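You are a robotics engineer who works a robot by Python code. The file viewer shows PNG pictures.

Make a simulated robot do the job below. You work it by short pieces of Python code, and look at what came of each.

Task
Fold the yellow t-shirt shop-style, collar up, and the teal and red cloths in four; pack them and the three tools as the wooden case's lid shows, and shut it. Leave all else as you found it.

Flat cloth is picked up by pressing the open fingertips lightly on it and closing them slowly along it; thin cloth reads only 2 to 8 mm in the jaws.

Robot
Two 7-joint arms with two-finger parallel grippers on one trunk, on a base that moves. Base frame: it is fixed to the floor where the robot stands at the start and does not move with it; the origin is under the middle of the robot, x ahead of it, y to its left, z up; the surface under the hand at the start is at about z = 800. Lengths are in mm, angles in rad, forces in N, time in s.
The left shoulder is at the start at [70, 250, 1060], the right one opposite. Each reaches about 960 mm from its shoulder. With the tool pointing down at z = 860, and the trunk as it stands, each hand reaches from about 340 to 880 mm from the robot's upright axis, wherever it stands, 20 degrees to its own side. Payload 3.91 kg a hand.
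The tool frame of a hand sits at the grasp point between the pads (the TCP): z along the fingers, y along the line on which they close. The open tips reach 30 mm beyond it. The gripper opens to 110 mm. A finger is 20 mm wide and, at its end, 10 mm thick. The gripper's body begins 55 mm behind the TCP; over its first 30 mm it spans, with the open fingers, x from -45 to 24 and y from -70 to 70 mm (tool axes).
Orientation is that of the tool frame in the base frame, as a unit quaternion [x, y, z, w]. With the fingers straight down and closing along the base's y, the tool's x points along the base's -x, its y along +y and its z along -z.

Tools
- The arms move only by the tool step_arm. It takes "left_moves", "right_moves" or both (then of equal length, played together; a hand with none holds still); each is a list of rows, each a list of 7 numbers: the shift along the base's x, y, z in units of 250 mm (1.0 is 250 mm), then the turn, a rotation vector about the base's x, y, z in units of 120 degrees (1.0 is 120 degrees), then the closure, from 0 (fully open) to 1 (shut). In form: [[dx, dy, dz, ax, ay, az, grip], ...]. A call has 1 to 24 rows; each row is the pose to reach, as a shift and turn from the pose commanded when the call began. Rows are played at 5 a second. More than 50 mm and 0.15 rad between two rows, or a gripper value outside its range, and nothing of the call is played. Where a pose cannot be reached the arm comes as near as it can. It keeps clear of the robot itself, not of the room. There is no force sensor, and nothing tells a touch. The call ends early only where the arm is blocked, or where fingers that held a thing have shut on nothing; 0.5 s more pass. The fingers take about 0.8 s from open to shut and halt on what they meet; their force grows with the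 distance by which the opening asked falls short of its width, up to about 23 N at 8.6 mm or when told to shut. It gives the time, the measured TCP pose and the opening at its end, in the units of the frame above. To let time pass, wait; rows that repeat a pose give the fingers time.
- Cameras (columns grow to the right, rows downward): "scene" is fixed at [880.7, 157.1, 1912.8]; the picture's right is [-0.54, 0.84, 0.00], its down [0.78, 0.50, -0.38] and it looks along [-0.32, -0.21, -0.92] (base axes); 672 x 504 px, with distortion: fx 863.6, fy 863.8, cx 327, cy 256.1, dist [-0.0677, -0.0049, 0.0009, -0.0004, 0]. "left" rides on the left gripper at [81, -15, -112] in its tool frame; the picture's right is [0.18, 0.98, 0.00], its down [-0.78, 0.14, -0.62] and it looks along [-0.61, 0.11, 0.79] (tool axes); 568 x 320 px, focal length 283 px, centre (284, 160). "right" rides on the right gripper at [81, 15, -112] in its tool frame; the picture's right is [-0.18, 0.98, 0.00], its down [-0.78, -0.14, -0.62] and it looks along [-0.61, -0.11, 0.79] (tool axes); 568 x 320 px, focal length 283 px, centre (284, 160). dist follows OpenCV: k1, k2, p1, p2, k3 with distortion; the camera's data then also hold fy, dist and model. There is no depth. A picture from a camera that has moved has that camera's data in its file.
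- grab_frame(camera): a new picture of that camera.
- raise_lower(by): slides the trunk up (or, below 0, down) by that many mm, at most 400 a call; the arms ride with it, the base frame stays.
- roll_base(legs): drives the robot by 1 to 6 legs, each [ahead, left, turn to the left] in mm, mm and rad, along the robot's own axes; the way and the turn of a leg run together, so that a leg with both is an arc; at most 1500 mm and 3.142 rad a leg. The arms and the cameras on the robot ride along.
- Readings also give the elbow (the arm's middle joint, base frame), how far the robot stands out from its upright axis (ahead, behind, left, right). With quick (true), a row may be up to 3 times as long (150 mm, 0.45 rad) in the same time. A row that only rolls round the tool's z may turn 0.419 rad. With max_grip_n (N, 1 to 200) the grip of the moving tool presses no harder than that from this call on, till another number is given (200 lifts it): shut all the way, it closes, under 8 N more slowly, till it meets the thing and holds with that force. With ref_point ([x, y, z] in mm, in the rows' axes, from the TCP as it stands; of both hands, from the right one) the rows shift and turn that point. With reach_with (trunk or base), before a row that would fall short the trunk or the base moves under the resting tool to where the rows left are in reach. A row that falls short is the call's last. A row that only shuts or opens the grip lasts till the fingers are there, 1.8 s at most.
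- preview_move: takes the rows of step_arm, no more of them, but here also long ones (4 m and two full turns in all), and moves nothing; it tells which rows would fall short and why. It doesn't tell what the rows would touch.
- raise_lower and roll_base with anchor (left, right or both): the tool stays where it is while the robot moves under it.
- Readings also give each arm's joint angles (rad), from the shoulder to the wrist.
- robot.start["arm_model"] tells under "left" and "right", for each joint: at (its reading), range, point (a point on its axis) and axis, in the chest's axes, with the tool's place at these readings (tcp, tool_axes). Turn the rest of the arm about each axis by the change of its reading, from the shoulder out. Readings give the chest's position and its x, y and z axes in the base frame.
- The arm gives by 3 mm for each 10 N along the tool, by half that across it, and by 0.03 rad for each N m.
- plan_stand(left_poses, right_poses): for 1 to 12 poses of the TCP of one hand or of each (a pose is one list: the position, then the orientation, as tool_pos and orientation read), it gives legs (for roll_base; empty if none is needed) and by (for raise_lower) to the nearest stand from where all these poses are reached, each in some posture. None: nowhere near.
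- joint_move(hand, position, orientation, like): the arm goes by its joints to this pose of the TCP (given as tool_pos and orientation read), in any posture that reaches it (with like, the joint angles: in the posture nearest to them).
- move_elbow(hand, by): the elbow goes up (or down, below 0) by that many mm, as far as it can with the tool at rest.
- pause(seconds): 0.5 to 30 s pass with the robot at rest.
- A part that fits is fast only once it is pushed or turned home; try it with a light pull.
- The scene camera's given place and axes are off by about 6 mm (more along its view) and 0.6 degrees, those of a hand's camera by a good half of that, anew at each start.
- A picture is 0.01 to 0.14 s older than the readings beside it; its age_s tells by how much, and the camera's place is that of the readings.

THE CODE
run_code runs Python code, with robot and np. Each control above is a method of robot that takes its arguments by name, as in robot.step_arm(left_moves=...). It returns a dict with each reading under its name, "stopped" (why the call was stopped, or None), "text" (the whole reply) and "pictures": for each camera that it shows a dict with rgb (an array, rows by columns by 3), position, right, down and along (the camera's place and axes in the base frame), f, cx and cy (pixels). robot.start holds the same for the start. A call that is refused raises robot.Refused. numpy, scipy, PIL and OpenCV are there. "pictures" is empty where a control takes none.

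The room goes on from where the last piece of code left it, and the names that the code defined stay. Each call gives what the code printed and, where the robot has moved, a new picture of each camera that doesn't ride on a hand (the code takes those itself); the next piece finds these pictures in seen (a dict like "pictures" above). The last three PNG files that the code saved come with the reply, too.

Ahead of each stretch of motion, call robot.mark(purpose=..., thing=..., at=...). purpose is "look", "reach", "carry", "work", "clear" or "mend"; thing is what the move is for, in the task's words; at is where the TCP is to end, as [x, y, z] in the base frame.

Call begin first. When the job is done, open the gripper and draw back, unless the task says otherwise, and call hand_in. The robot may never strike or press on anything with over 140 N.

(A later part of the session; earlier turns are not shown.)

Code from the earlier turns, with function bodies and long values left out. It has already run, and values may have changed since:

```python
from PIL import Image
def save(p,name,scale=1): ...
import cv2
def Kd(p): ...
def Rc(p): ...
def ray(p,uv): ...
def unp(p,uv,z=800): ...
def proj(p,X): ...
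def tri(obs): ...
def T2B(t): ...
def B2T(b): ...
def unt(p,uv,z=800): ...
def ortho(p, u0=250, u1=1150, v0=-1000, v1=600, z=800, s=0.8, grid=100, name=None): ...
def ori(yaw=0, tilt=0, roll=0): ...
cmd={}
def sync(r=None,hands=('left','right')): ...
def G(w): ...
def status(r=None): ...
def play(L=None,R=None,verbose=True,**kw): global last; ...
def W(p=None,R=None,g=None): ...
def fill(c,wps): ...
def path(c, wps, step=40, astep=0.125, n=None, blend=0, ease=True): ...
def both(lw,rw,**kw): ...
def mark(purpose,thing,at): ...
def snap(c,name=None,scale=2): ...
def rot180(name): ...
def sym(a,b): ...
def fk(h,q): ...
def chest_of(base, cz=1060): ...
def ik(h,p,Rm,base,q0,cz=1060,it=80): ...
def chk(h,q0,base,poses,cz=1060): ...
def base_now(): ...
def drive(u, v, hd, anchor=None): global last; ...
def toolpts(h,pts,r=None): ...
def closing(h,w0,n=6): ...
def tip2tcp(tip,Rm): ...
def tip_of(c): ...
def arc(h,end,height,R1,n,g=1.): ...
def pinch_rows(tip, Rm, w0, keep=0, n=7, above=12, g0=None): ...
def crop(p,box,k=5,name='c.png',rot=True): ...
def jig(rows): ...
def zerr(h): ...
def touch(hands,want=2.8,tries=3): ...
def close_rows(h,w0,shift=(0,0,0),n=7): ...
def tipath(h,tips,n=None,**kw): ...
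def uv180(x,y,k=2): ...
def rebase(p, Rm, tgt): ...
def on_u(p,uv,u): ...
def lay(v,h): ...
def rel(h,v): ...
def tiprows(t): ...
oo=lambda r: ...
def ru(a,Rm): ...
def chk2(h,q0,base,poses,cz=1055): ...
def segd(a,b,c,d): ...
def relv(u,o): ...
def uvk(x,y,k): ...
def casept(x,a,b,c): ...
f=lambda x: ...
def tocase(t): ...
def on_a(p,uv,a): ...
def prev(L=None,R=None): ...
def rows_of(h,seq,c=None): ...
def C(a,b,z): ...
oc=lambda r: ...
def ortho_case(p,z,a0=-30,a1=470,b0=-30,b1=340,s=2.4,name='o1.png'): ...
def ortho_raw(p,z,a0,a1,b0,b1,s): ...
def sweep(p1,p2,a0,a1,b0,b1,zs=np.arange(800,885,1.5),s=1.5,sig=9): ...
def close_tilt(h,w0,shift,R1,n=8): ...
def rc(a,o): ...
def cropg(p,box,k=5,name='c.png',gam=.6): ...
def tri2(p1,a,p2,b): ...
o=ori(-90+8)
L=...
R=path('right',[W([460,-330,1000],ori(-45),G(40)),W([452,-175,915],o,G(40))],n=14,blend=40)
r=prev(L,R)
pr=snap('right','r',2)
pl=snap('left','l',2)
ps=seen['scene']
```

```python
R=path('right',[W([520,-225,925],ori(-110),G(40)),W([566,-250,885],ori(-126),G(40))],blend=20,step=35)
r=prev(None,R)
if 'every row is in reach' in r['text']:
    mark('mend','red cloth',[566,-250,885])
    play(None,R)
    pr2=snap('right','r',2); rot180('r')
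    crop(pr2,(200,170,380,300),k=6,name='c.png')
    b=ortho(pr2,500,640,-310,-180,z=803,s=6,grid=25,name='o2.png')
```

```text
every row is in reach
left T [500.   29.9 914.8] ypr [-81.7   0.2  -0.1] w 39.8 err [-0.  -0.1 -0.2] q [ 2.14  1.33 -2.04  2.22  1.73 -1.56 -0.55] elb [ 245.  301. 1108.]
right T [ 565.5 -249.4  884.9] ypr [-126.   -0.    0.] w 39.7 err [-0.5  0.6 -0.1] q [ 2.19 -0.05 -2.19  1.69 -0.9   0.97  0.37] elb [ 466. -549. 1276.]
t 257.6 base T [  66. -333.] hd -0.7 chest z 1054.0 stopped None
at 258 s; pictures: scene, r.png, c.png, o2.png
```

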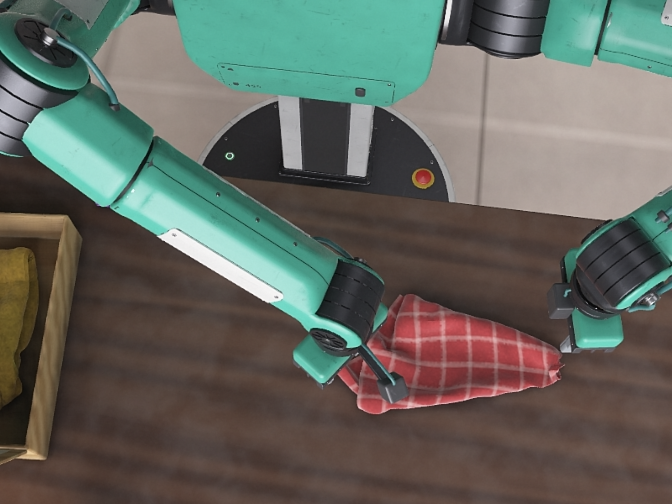

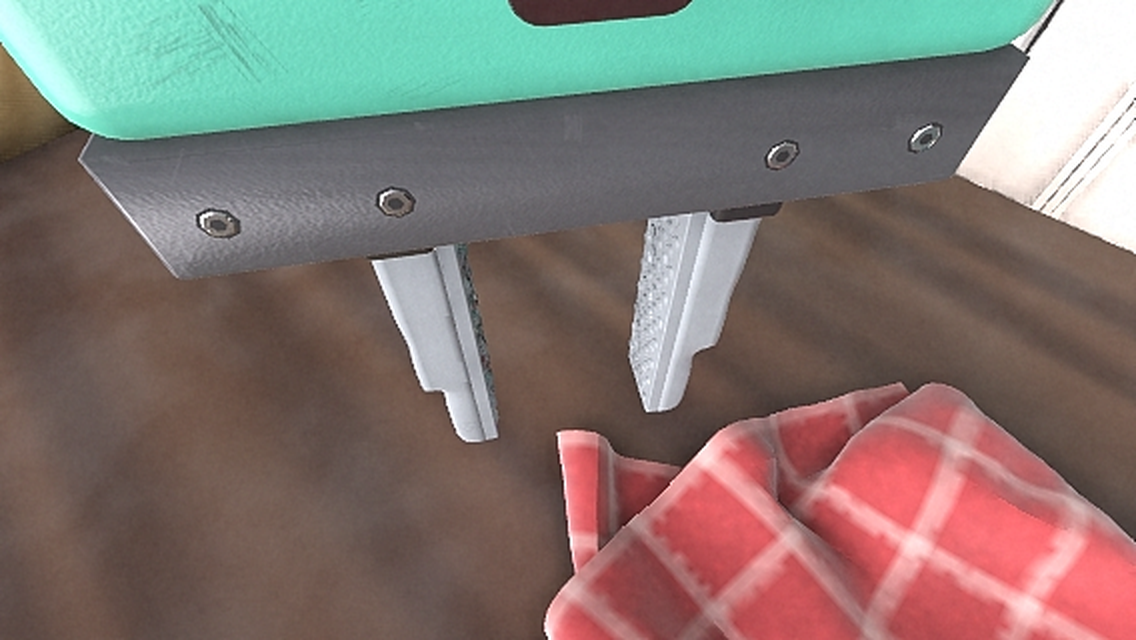

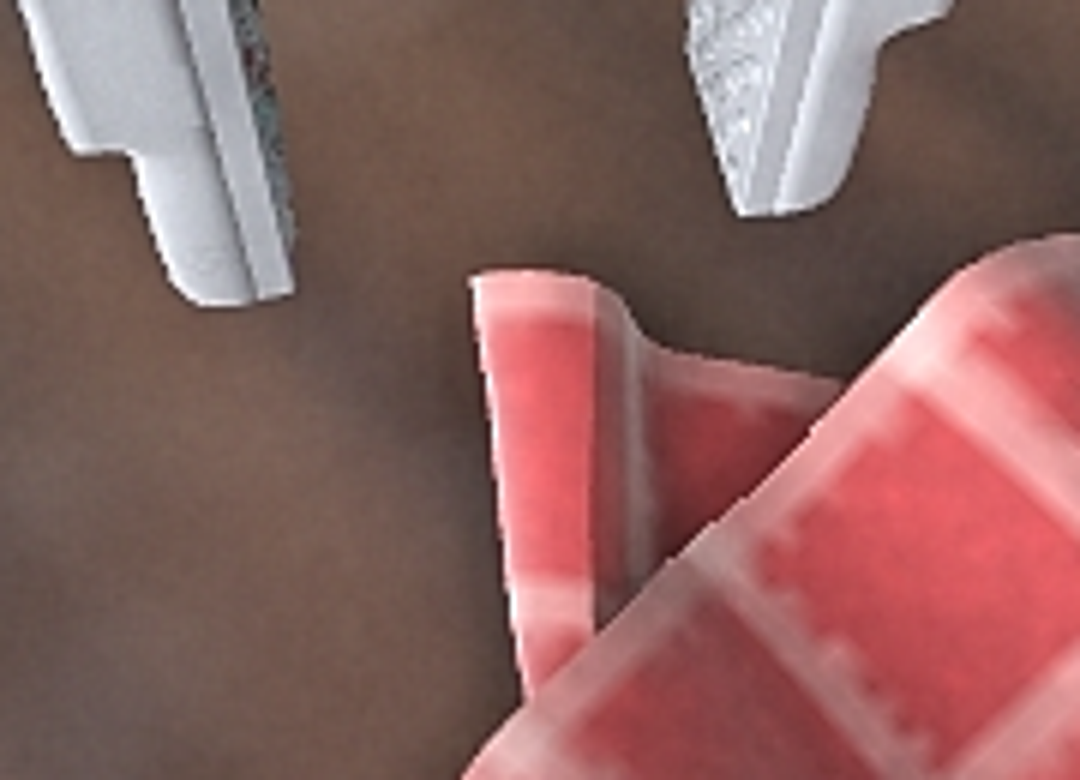

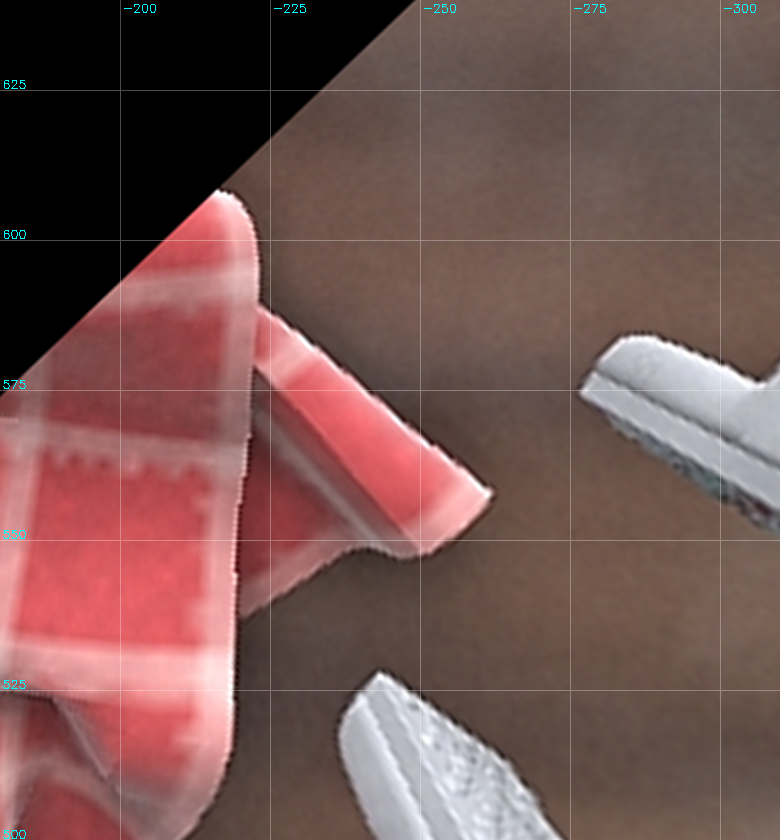

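```python
mark('mend','red cloth',[566,-245,833])
o=ori(-134)
play(None,path('right',[W([566,-245,860],o,G(30)),W([566,-245,832],o,G(30))],n=3),verbose=False)
play(None,close_rows('right',30,shift=(-4,4,0),n=4))
pr3=snap('right','r',2); rot180('r')
```

```text
left T [500.2  29.8 914.5] ypr [-81.7   0.2  -0.1] w 39.8 err [ 0.2 -0.2 -0.5] q [ 2.14  1.32 -2.03  2.22  1.73 -1.56 -0.55] elb [ 246.  300. 1107.]
right T [ 561.4 -241.2  832.2] ypr [-133.8    0.6    0. ] w 2.1 err [-0.6 -0.2  0.2] q [ 2.14 -0.13 -2.27  1.68 -0.9   0.87  0.52] elb [ 474. -519. 1255.]
t 259.8 base T [  66. -333.] hd -0.7 chest z 1052.9 stopped None
at 260 s; pictures: scene, r.png
```

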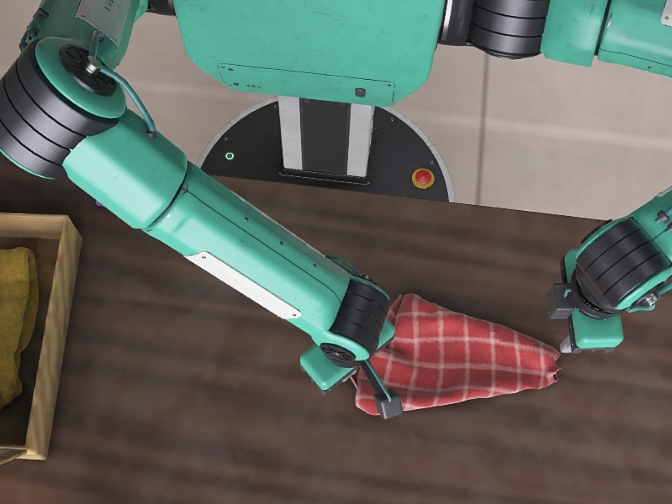

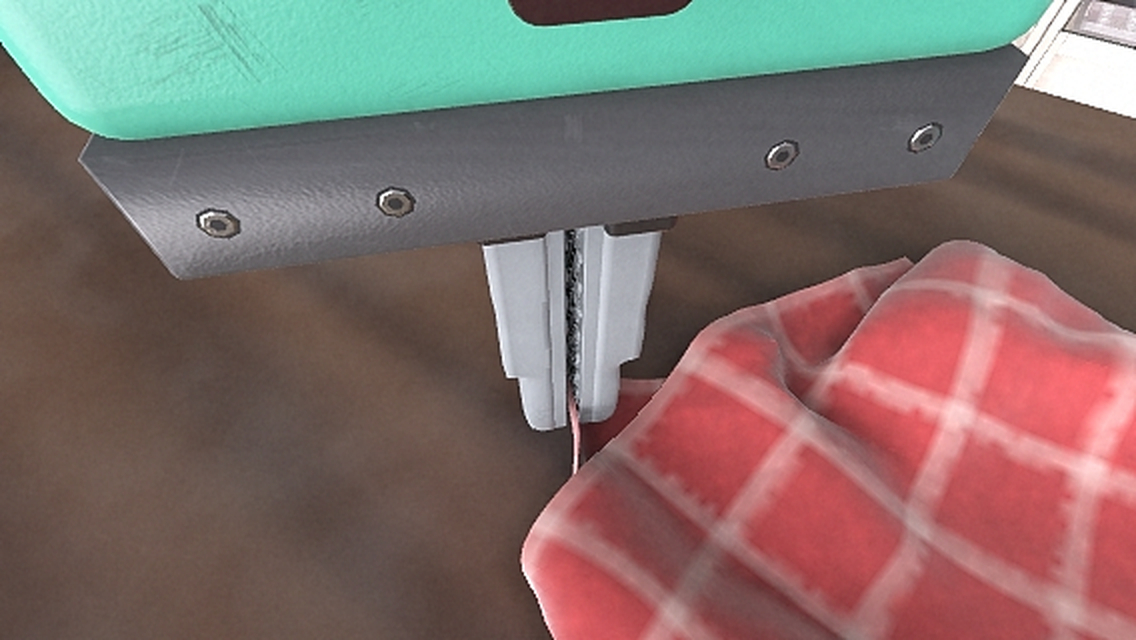

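```python
R=path('right',[W([590,-290,848],ori(-105)),W([677,-299,850],ori(-55))],blend=20,n=11)
L=path('left',[W([470,-60,925],ori(-60),G(36)),W([458,-165,895],ori(-28),G(36))],blend=20,n=11)
r=prev(L,R)
if 'every row is in reach' in r['text']:
    mark('mend','red cloth',[677,-299,850])
    play(L,R)
    pl=snap('left','l',2); rot180('l'); pr=snap('right','r',2); rot180('r')
    ps=snap('scene'); a=ortho(ps,400,740,-360,100,z=803,s=2.2,grid=50,name='o.png')
```

```text
every row is in reach
left T [ 458.5 -165.6  895.3] ypr [-28.1   0.2   0.1] w 36.8 err [ 0.5 -0.6  0.3] q [ 2.06  0.79 -2.    2.37  1.76 -1.29  1.  ] elb [ 405.  187. 1186.]
right T [ 676.5 -299.9  850. ] ypr [-55.3   0.1   0. ] w 2.1 err [-0.5 -0.9  0. ] q [ 1.92  0.09 -2.11  1.43 -1.12  1.16 -1.03] elb [ 513. -604. 1183.]
t 263.0 base T [  66. -333.] hd -0.7 chest z 1054.0 stopped None
at 263 s; pictures: scene, l.png, r.png, o.png
```

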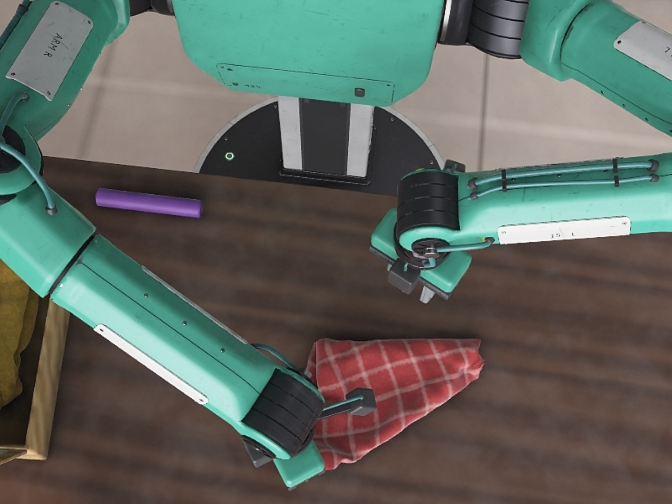

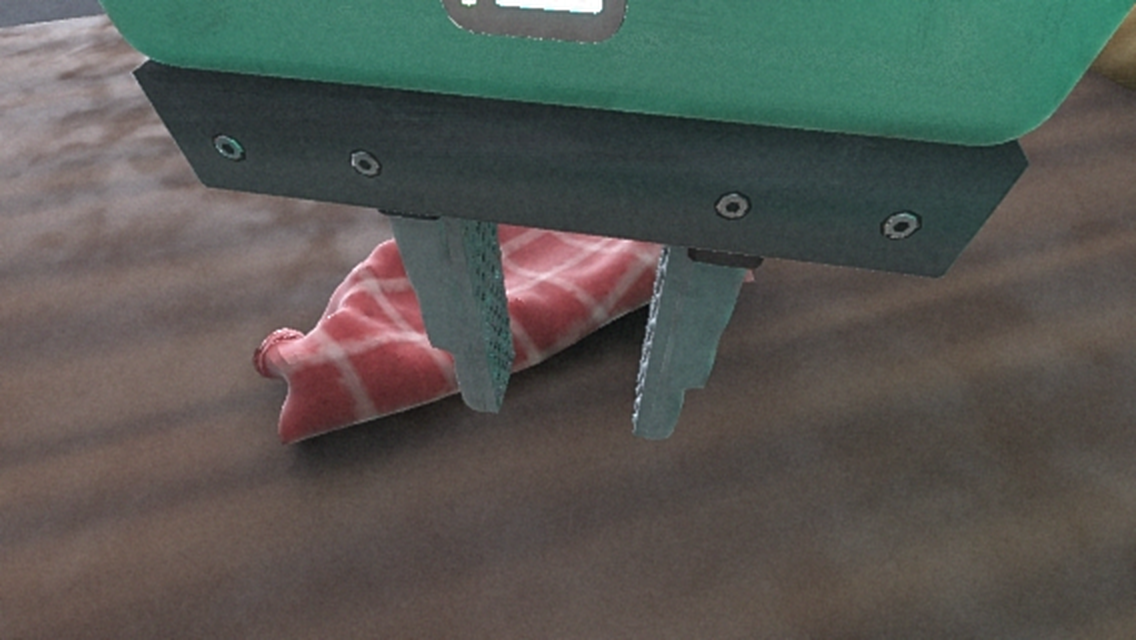

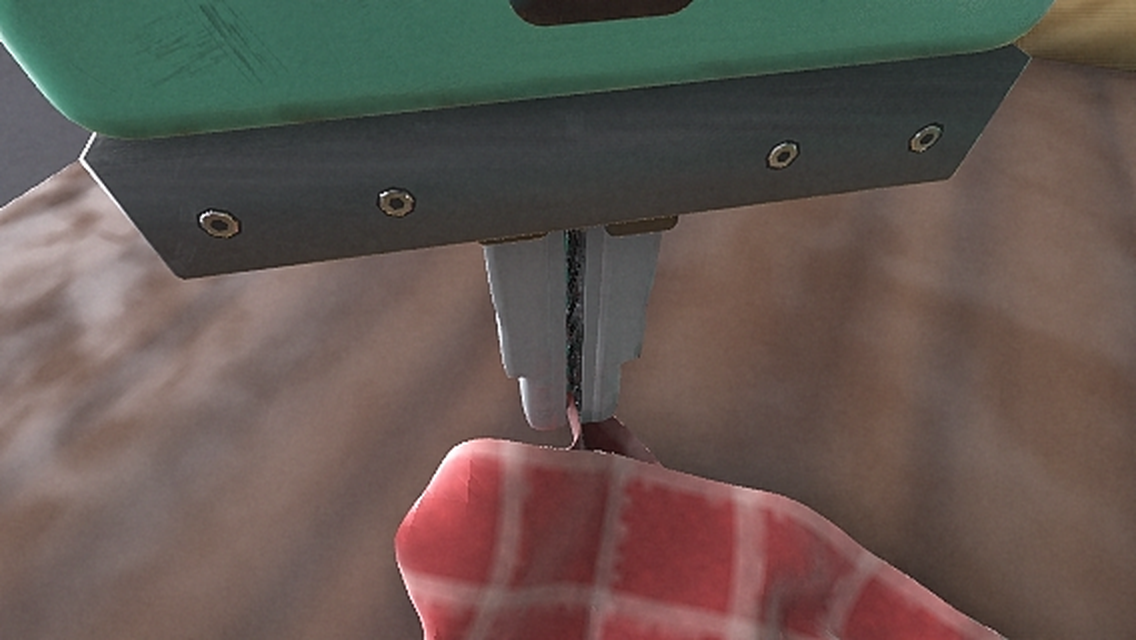

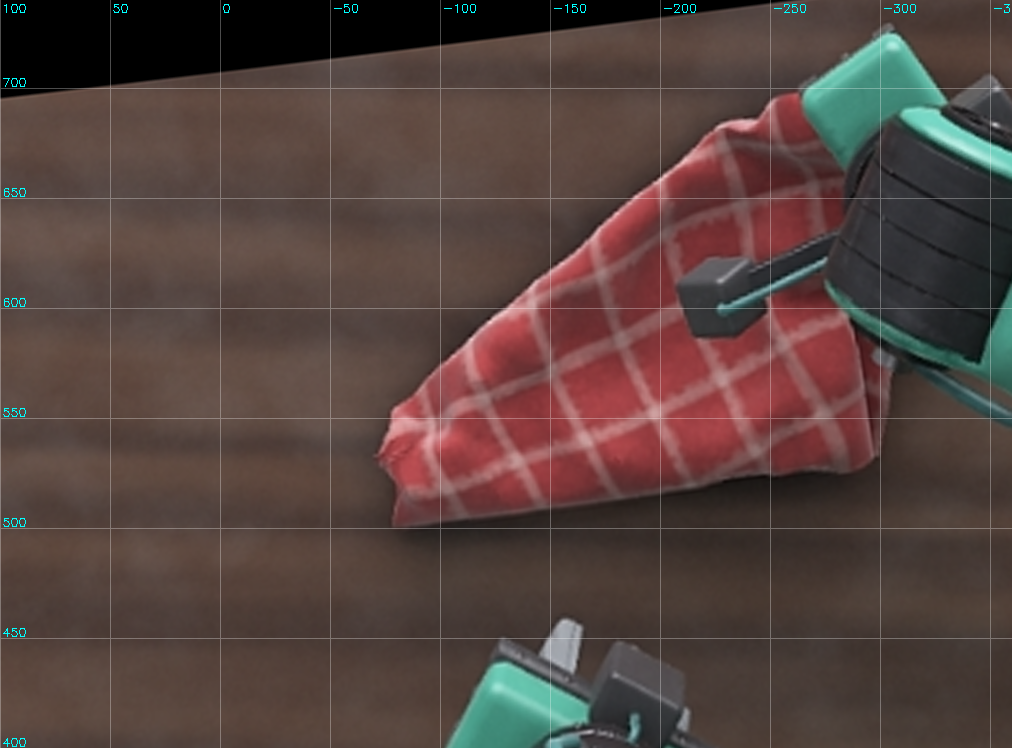

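```python
tipR=tip_of(cmd['right'])
R=tipath('right',[(tipR,ori(-112,0,-14),1.)],n=9)
L=path('left',[W([522,-272,885],ori(-5,8),G(36))],n=9)
r=prev(L,R)
if 'every row is in reach' in r['text']:
    mark('mend','red cloth',[522,-272,885])
    play(L,R)
    pl=snap('left','l',2); rot180('l'); pr=snap('right','r',2); rot180('r')
    b=ortho(pl,490,640,-350,-200,z=803,s=5,grid=25,name='o2.png')
```

```text
every row is in reach
left T [ 522.1 -273.7  884.5] ypr [-5.   7.8 -0.1] w 36.8 err [ 0.1 -1.7 -0.5] q [ 2.    0.46 -1.96  2.15  1.66 -1.2   1.55] elb [ 477.   76. 1201.]
right T [ 683.6 -302.   848.9] ypr [-112.1    0.2  -14. ] w 2.1 err [-0.1 -0.3 -0.2] q [ 1.89  0.07 -2.15  1.27 -0.81  1.24 -0.29] elb [ 517. -598. 1169.]
t 265.4 base T [  66. -333.] hd -0.7 chest z 1053.9 stopped None
at 265 s; pictures: scene, l.png, r.png, o2.png
```

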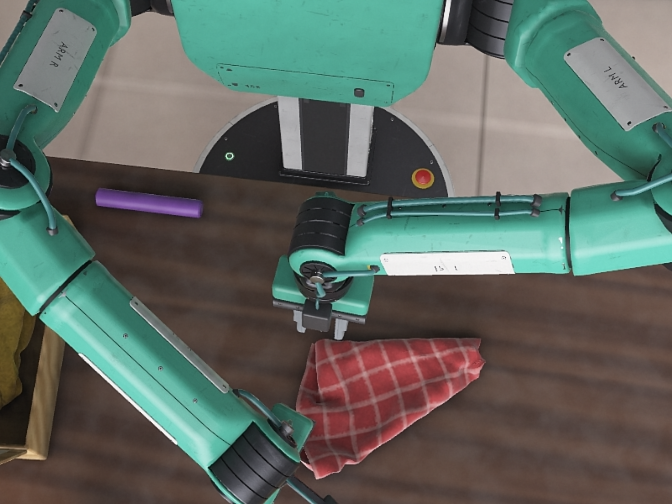

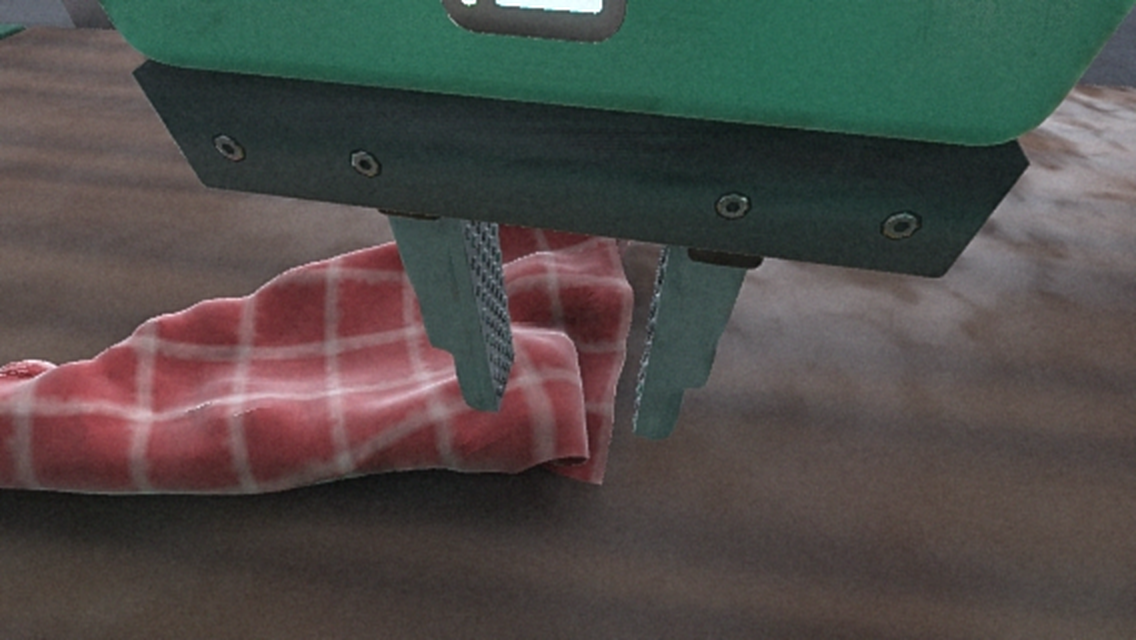

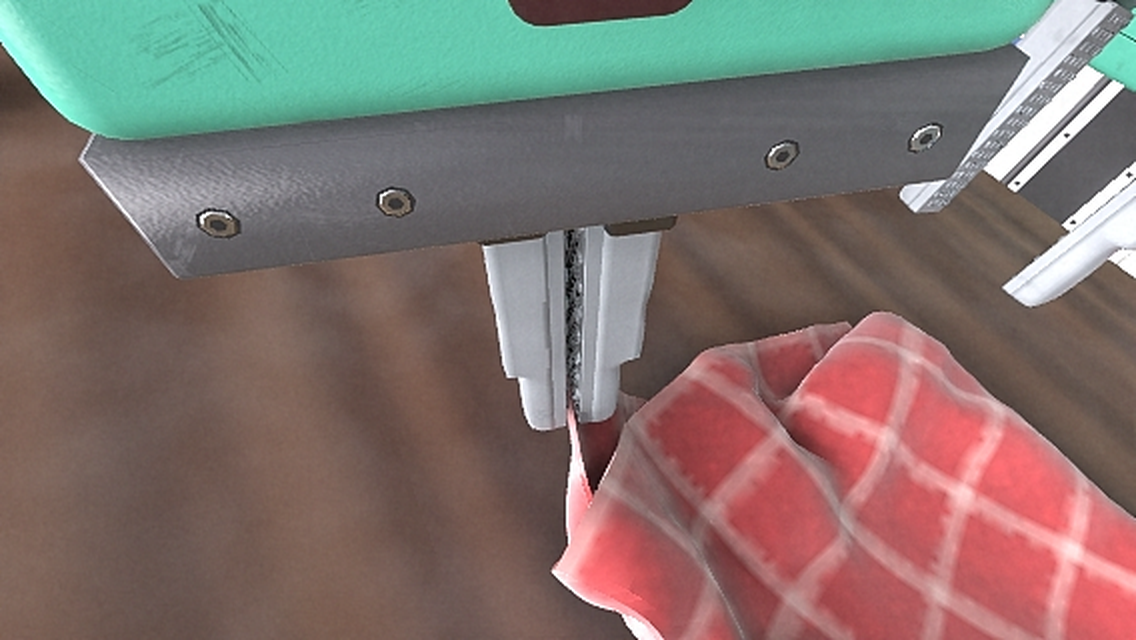

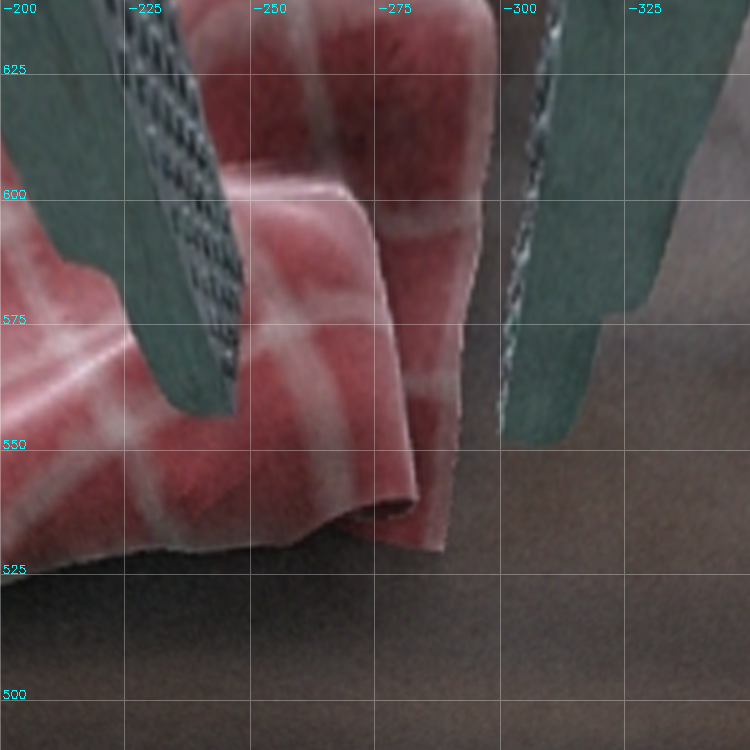

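```python
mark('mend','red cloth',[543,-278,829])
o=ori(-5,3,2)
play(tipath('left',[([545,-277,825],o,G(33)),([545,-277,799.5],o,G(33))],n=4),None,verbose=False)
touch(['left'],want=2.4)
play(close_rows('left',33,shift=(-0.7,-8,0),n=6),None)
pl=snap('left','l',2); rot180('l')
```

```text
touch {'left': (830.3, np.float64(3.2))}
left T [ 543.3 -286.7  831.3] ypr [-4.7  3.2  2.4] w 8.6 err [ 0.6 -0.8  4.2] q [ 1.9   0.38 -2.02  2.02  1.66 -1.2   1.49] elb [ 501.   45. 1168.]
right T [ 683.3 -302.   849. ] ypr [-112.1    0.2  -14. ] w 2.1 err [-0.4 -0.3 -0.1] q [ 1.9   0.06 -2.16  1.27 -0.8   1.23 -0.3 ] elb [ 516. -596. 1172.]
t 268.3 base T [  66. -333.] hd -0.7 chest z 1052.9 stopped None
at 268 s; pictures: scene, l.png
```

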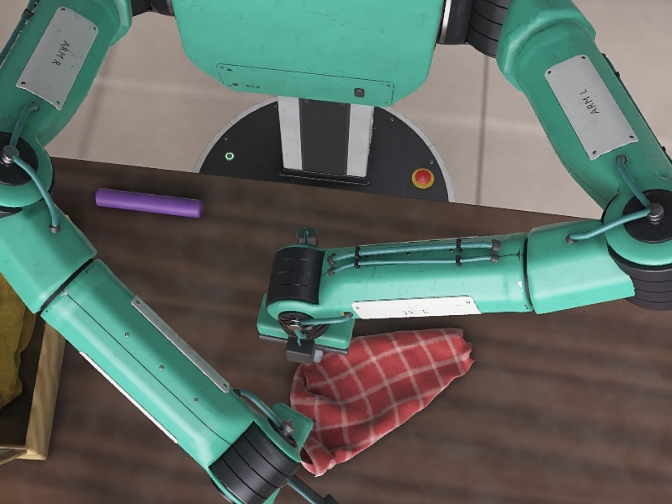

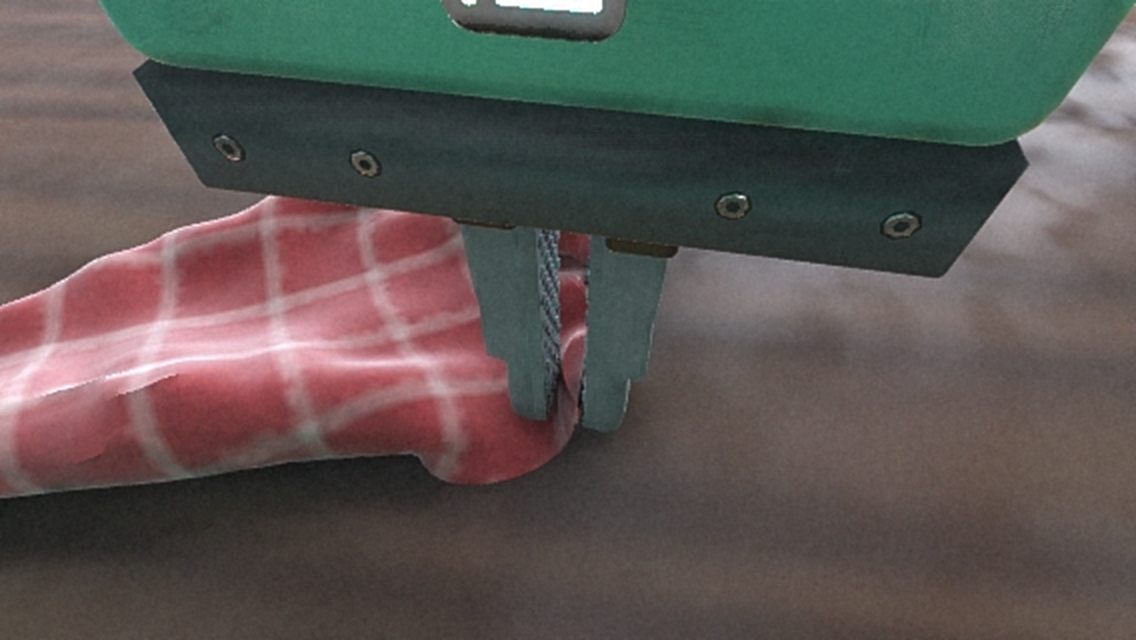

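```python
L,R=both([W([535,-265,890],ori(-15)),W([525,-210,1020],ori(-55)),W([550,-180,1170],ori(-90))],
         [W([690,-325,905],ori(-100,0,-10)),W([650,-395,1025],ori(-90,0,-4)),W([550,-423,1170],ori(-90))],blend=30,n=16)
print([round(np.linalg.norm(a[0]-b[0])) for a,b in zip(L,R)])
r=prev(L,R)
if 'every row is in reach' in r['text']:
    mark('mend','red cloth',[550,-180,1170])
    play(L,R)
    pl=snap('left','l',2); rot180('l'); pr=snap('right','r',2); rot180('r'); ps=snap('scene','s',1.5)
```

```text
[147, 157, 165, 172, 178, 186, 197, 208, 217, 220, 220, 222, 225, 231, 239, 243]
every row is in reach
left T [ 550.3 -181.  1170.1] ypr [-89.9  -0.1  -0.1] w 2.4 err [ 0.3 -1.   0.1] q [ 2.2   0.65 -1.54  1.77  2.15 -1.86 -0.35] elb [ 409.  142. 1247.]
right T [ 550.2 -423.6 1170.4] ypr [-90.   -0.1  -0.1] w 2.1 err [ 0.2 -0.6  0.4] q [ 2.51  0.45 -1.96  1.7  -0.75  1.57 -0.5 ] elb [ 355. -742. 1347.]
t 272.1 base T [  66. -333.] hd -0.7 chest z 1053.5 stopped None
at 274 s; pictures: scene, l.png, r.png, s.png
```

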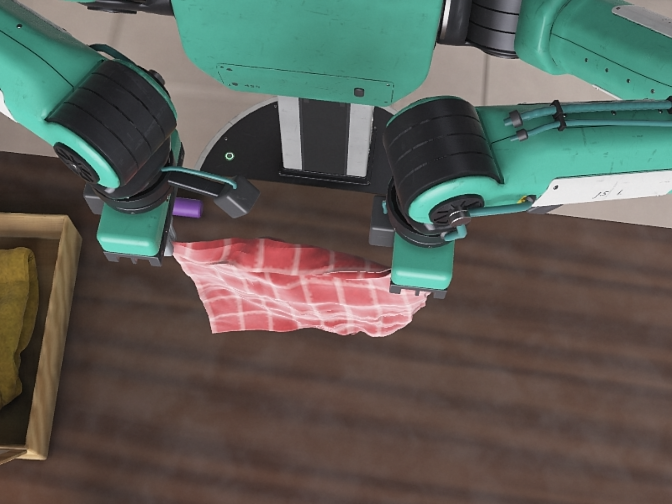

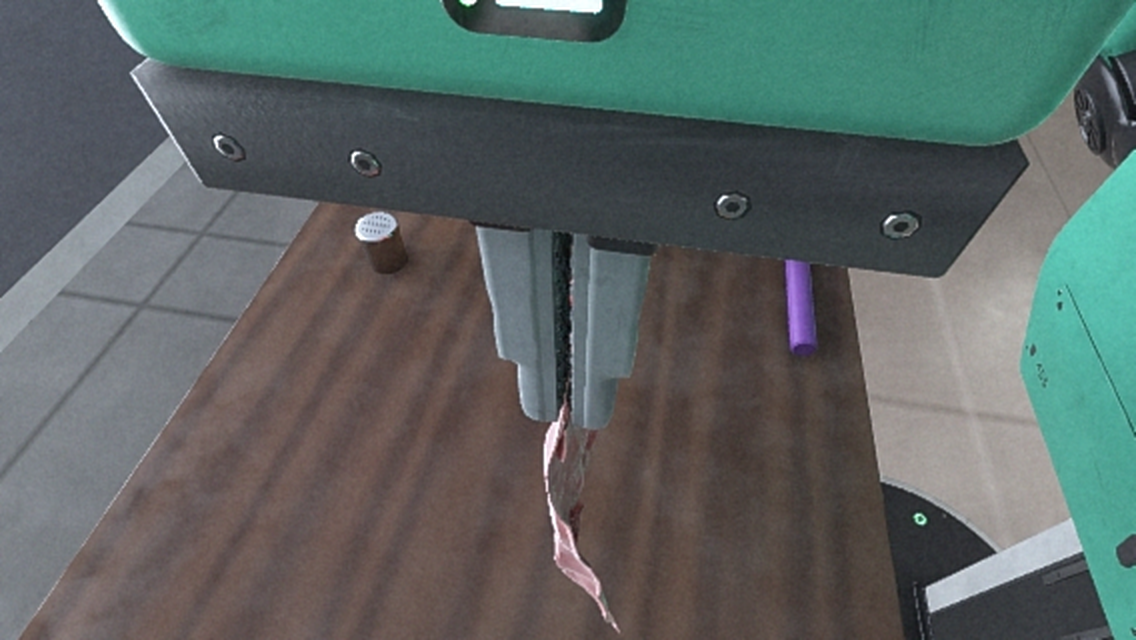

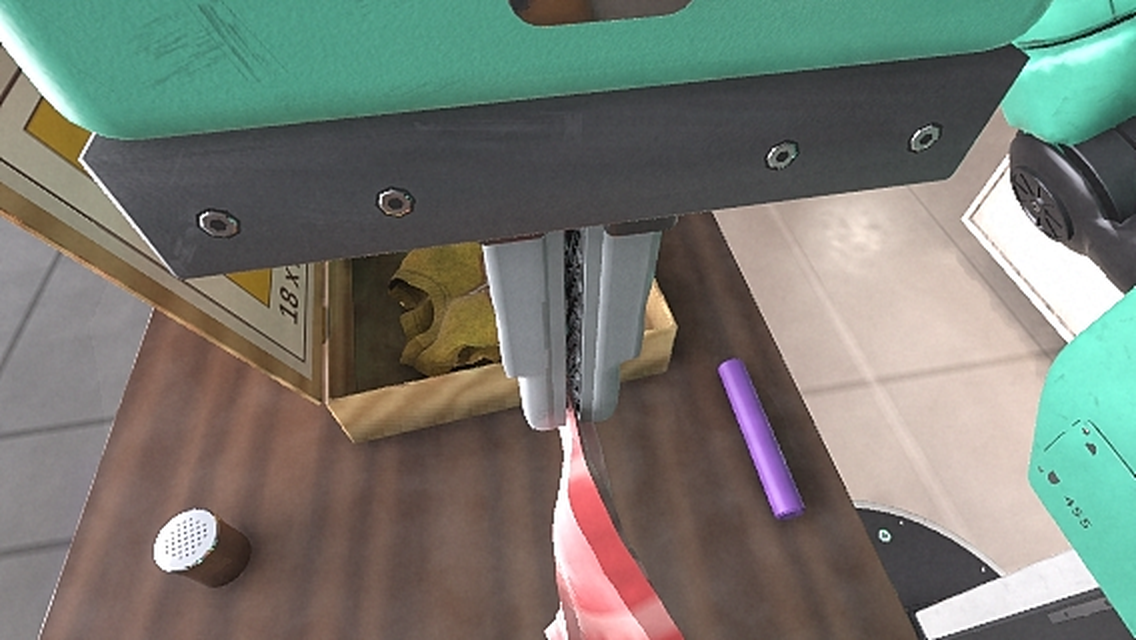

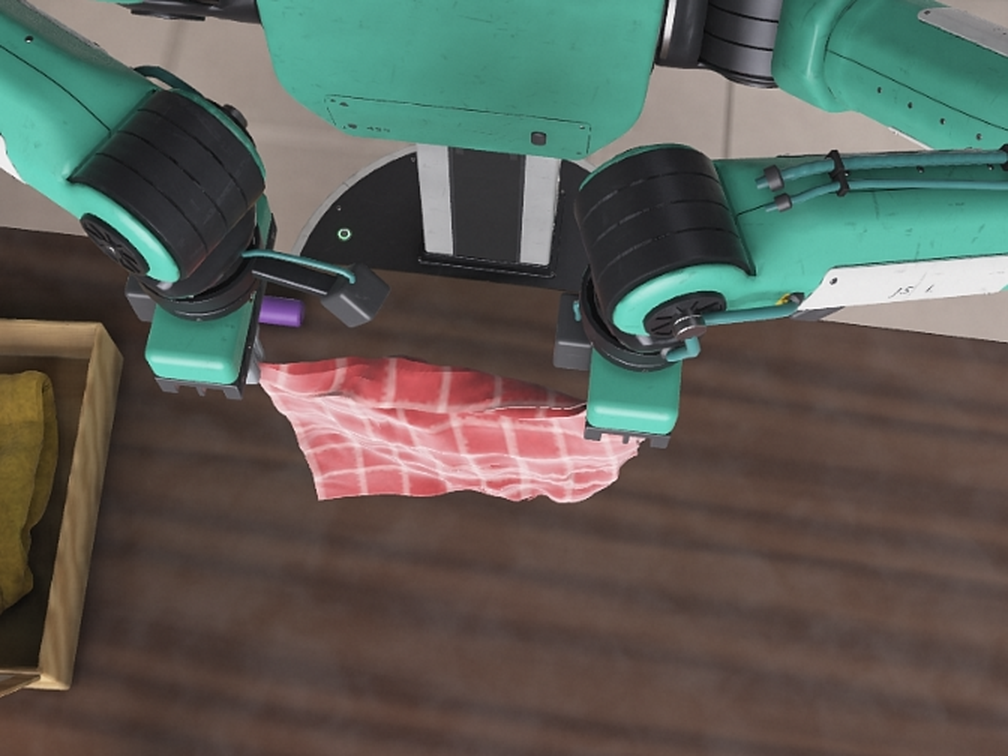

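```python
im=Image.fromarray(np.array(ps['rgb']).astype(np.uint8)).crop((160,220,450,350)).resize((1450,650),Image.LANCZOS); im.save('z.png')
# project onto the vertical plane u=550
uu=550.;vv=np.arange(-130,-480,-0.4);zz=np.arange(1180,820,-0.4)
Gd=np.stack([np.full((len(zz),len(vv)),uu+5),vv[None]-10+0*zz[:,None],zz[:,None]+0*vv[None]],-1)
m=proj(ps,T2B(Gd)).astype(np.float32)
Image.fromarray(cv2.remap(np.array(ps['rgb']).astype(np.uint8),m[...,0],m[...,1],cv2.INTER_CUBIC)).save('o.png')
```

```text
at 274 s; pictures: z.png, o.png
```

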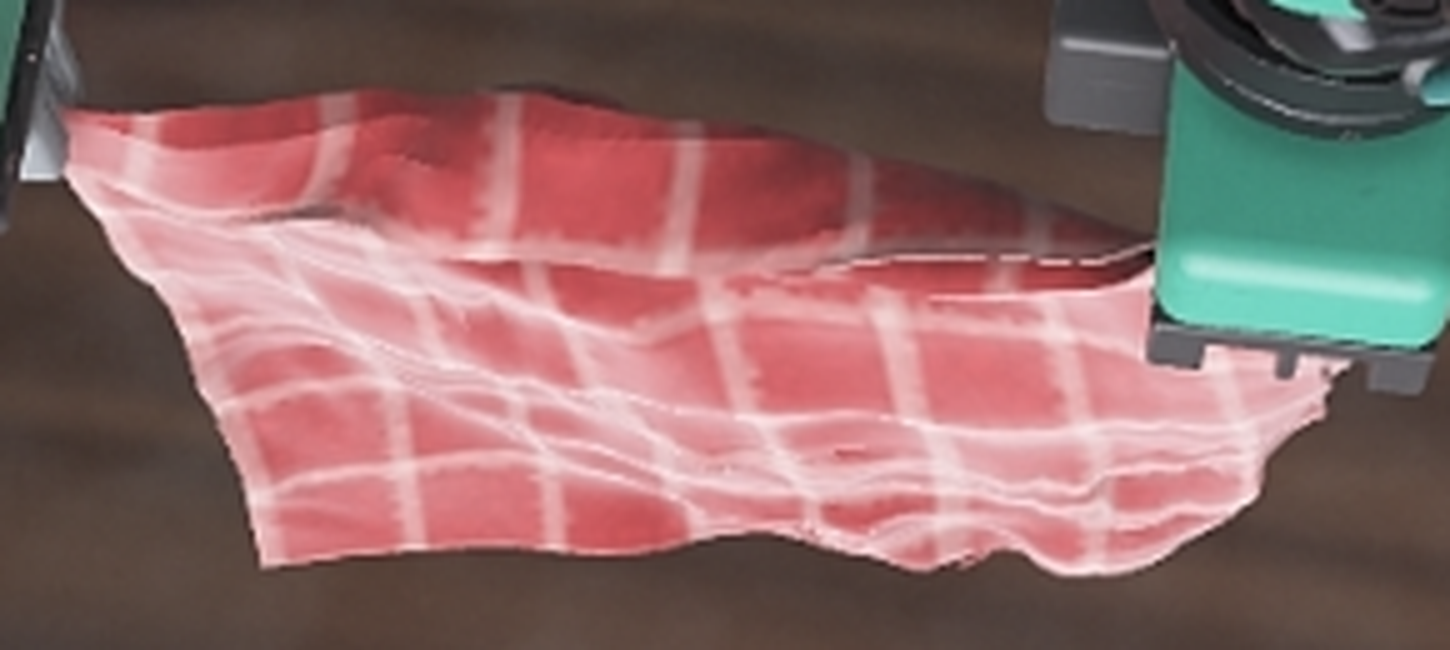

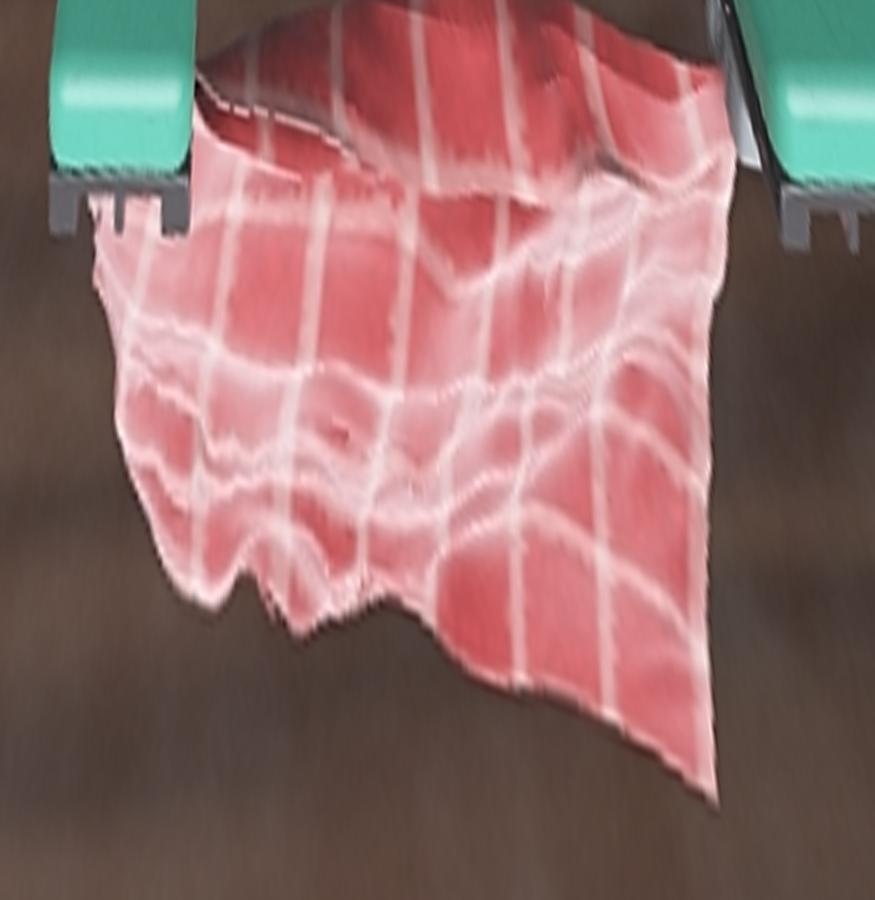

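```python
def laywps(v):
    return [([465,v,1105],ori(-90),1.),([452,v,1062],ori(-90),1.),([490,v,1020],ori(-90,0,-5),1.),([585,v,915],ori(-90,0,-16),1.),([690,v,812],ori(-90,0,-25),1.)]
L=tipath('left',laywps(-175),n=19,blend=20);R=tipath('right',laywps(-428),n=19,blend=20)
r=prev(L,R)
if 'every row is in reach' in r['text']:
    mark('mend','red cloth',L[-1][0])
    play(L,R)
    pl=snap('left','l',2); rot180('l'); pr=snap('right','r',2); rot180('r'); ps=snap('scene')
    a=ortho(ps,380,740,-500,-100,z=803,s=2.5,grid=50,name='o.png')
```

```text
every row is in reach
left T [ 702.9 -176.8  840.1] ypr [-89.9   0.3 -25. ] w 2.6 err [ 0.2 -1.8  0.9] q [ 1.64  0.45 -1.8   1.25  2.   -1.7  -0.78] elb [ 509.   71. 1075.]
right T [ 702.1 -429.2  839.6] ypr [-90.   -0.2 -25.1] w 2.1 err [-0.6 -1.2  0.4] q [ 1.83  0.23 -2.17  1.18 -0.8   1.52 -0.86] elb [ 516. -660. 1142.]
t 278.5 base T [  66. -333.] hd -0.7 chest z 1053.3 stopped None
at 278 s; pictures: scene, l.png, r.png, o.png
```

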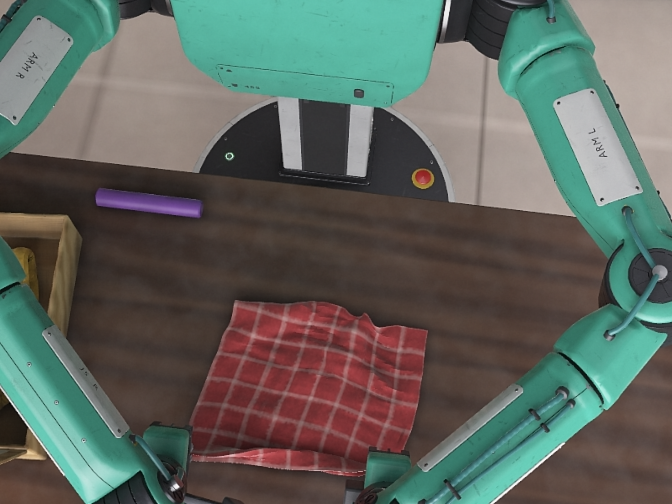

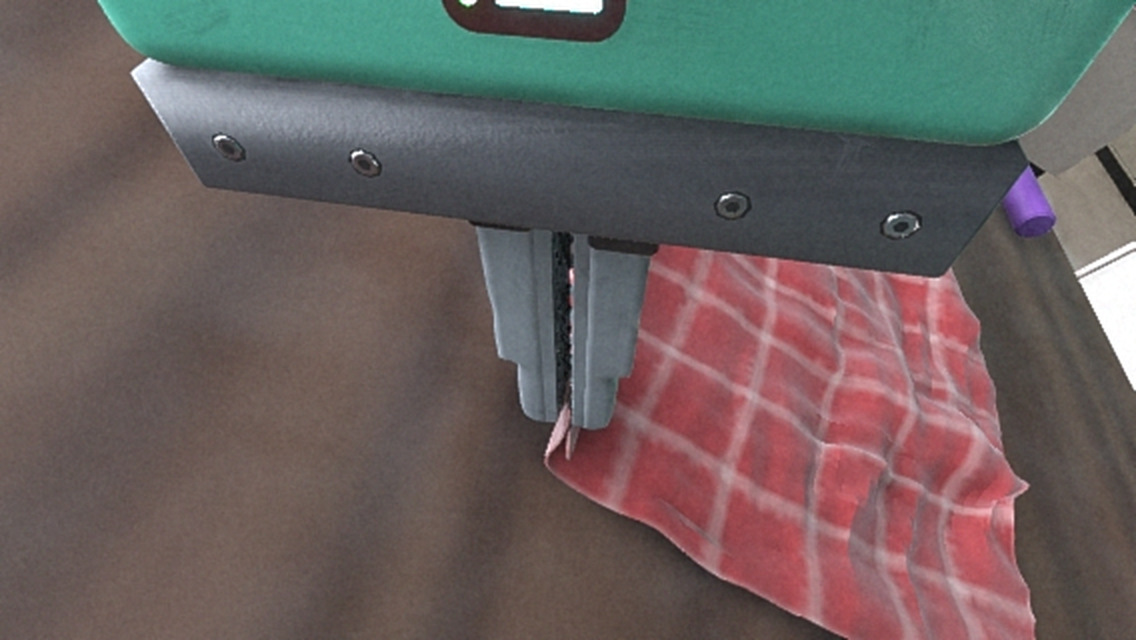

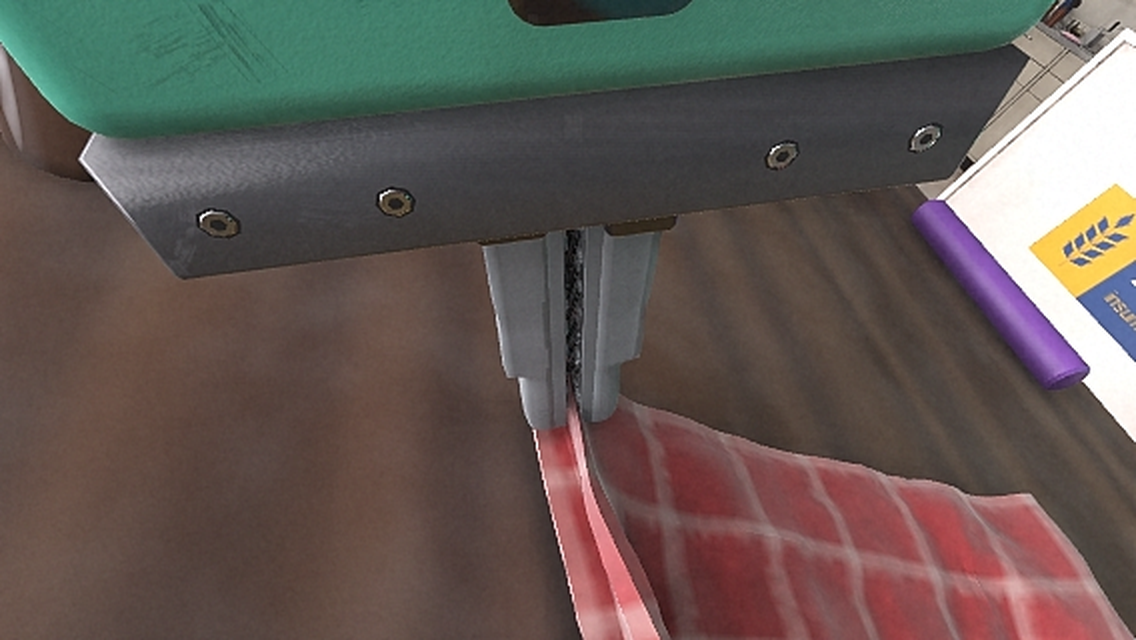

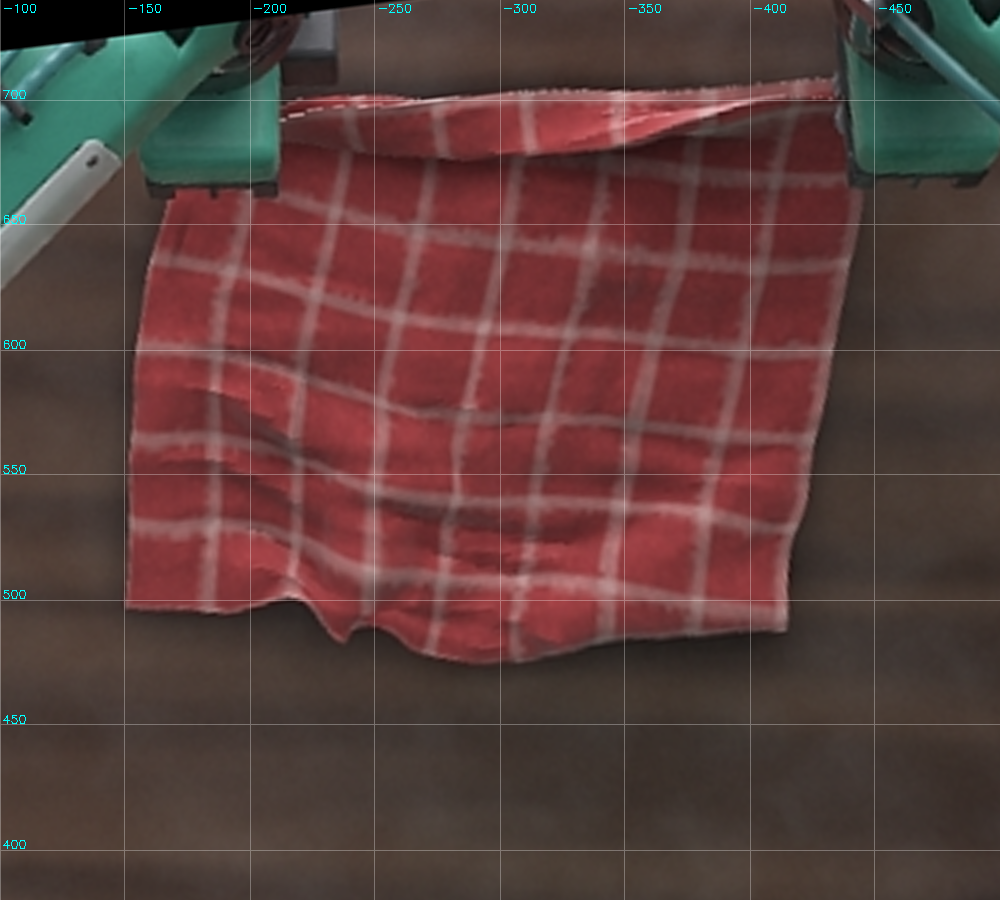

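```python
def w(v): return [([610,v,930],ori(-90,0,-12),1.),([470,v,1085],ori(-90,0,8),1.),([440,v,1135],ori(-90,0,12),1.)]
L=tipath('left',w(-174),n=13,blend=30);R=tipath('right',w(-429),n=13,blend=30)
r=prev(L,R)
if 'every row is in reach' in r['text']:
    mark('mend','red cloth',L[-1][0])
    play(L,R)
    import time; time.sleep(1.0)
    pl=snap('left','l',2); rot180('l'); pr=snap('right','r',2); rot180('r'); ps=snap('scene')
    im=Image.fromarray(np.array(ps['rgb']).astype(np.uint8)).crop((160,130,450,290)).resize((1450,800),Image.LANCZOS); im.save('z.png')
```

```text
every row is in reach
left T [ 434.8 -176.1 1164.1] ypr [-90.    0.1  11.9] w 2.6 err [ 1.  -2.1 -0.2] q [ 2.34  0.78 -1.46  2.15  2.19 -1.75 -0.11] elb [ 355.  183. 1264.]
right T [ 434.  -429.8 1164.9] ypr [-90.   -0.   11.5] w 2.1 err [ 0.2 -0.8  0.6] q [ 2.66  0.58 -1.83  2.09 -0.81  1.47 -0.22] elb [ 295. -788. 1357.]
t 281.5 base T [  66. -333.] hd -0.7 chest z 1053.4 stopped None
at 284 s; pictures: scene, l.png, r.png, z.png
```

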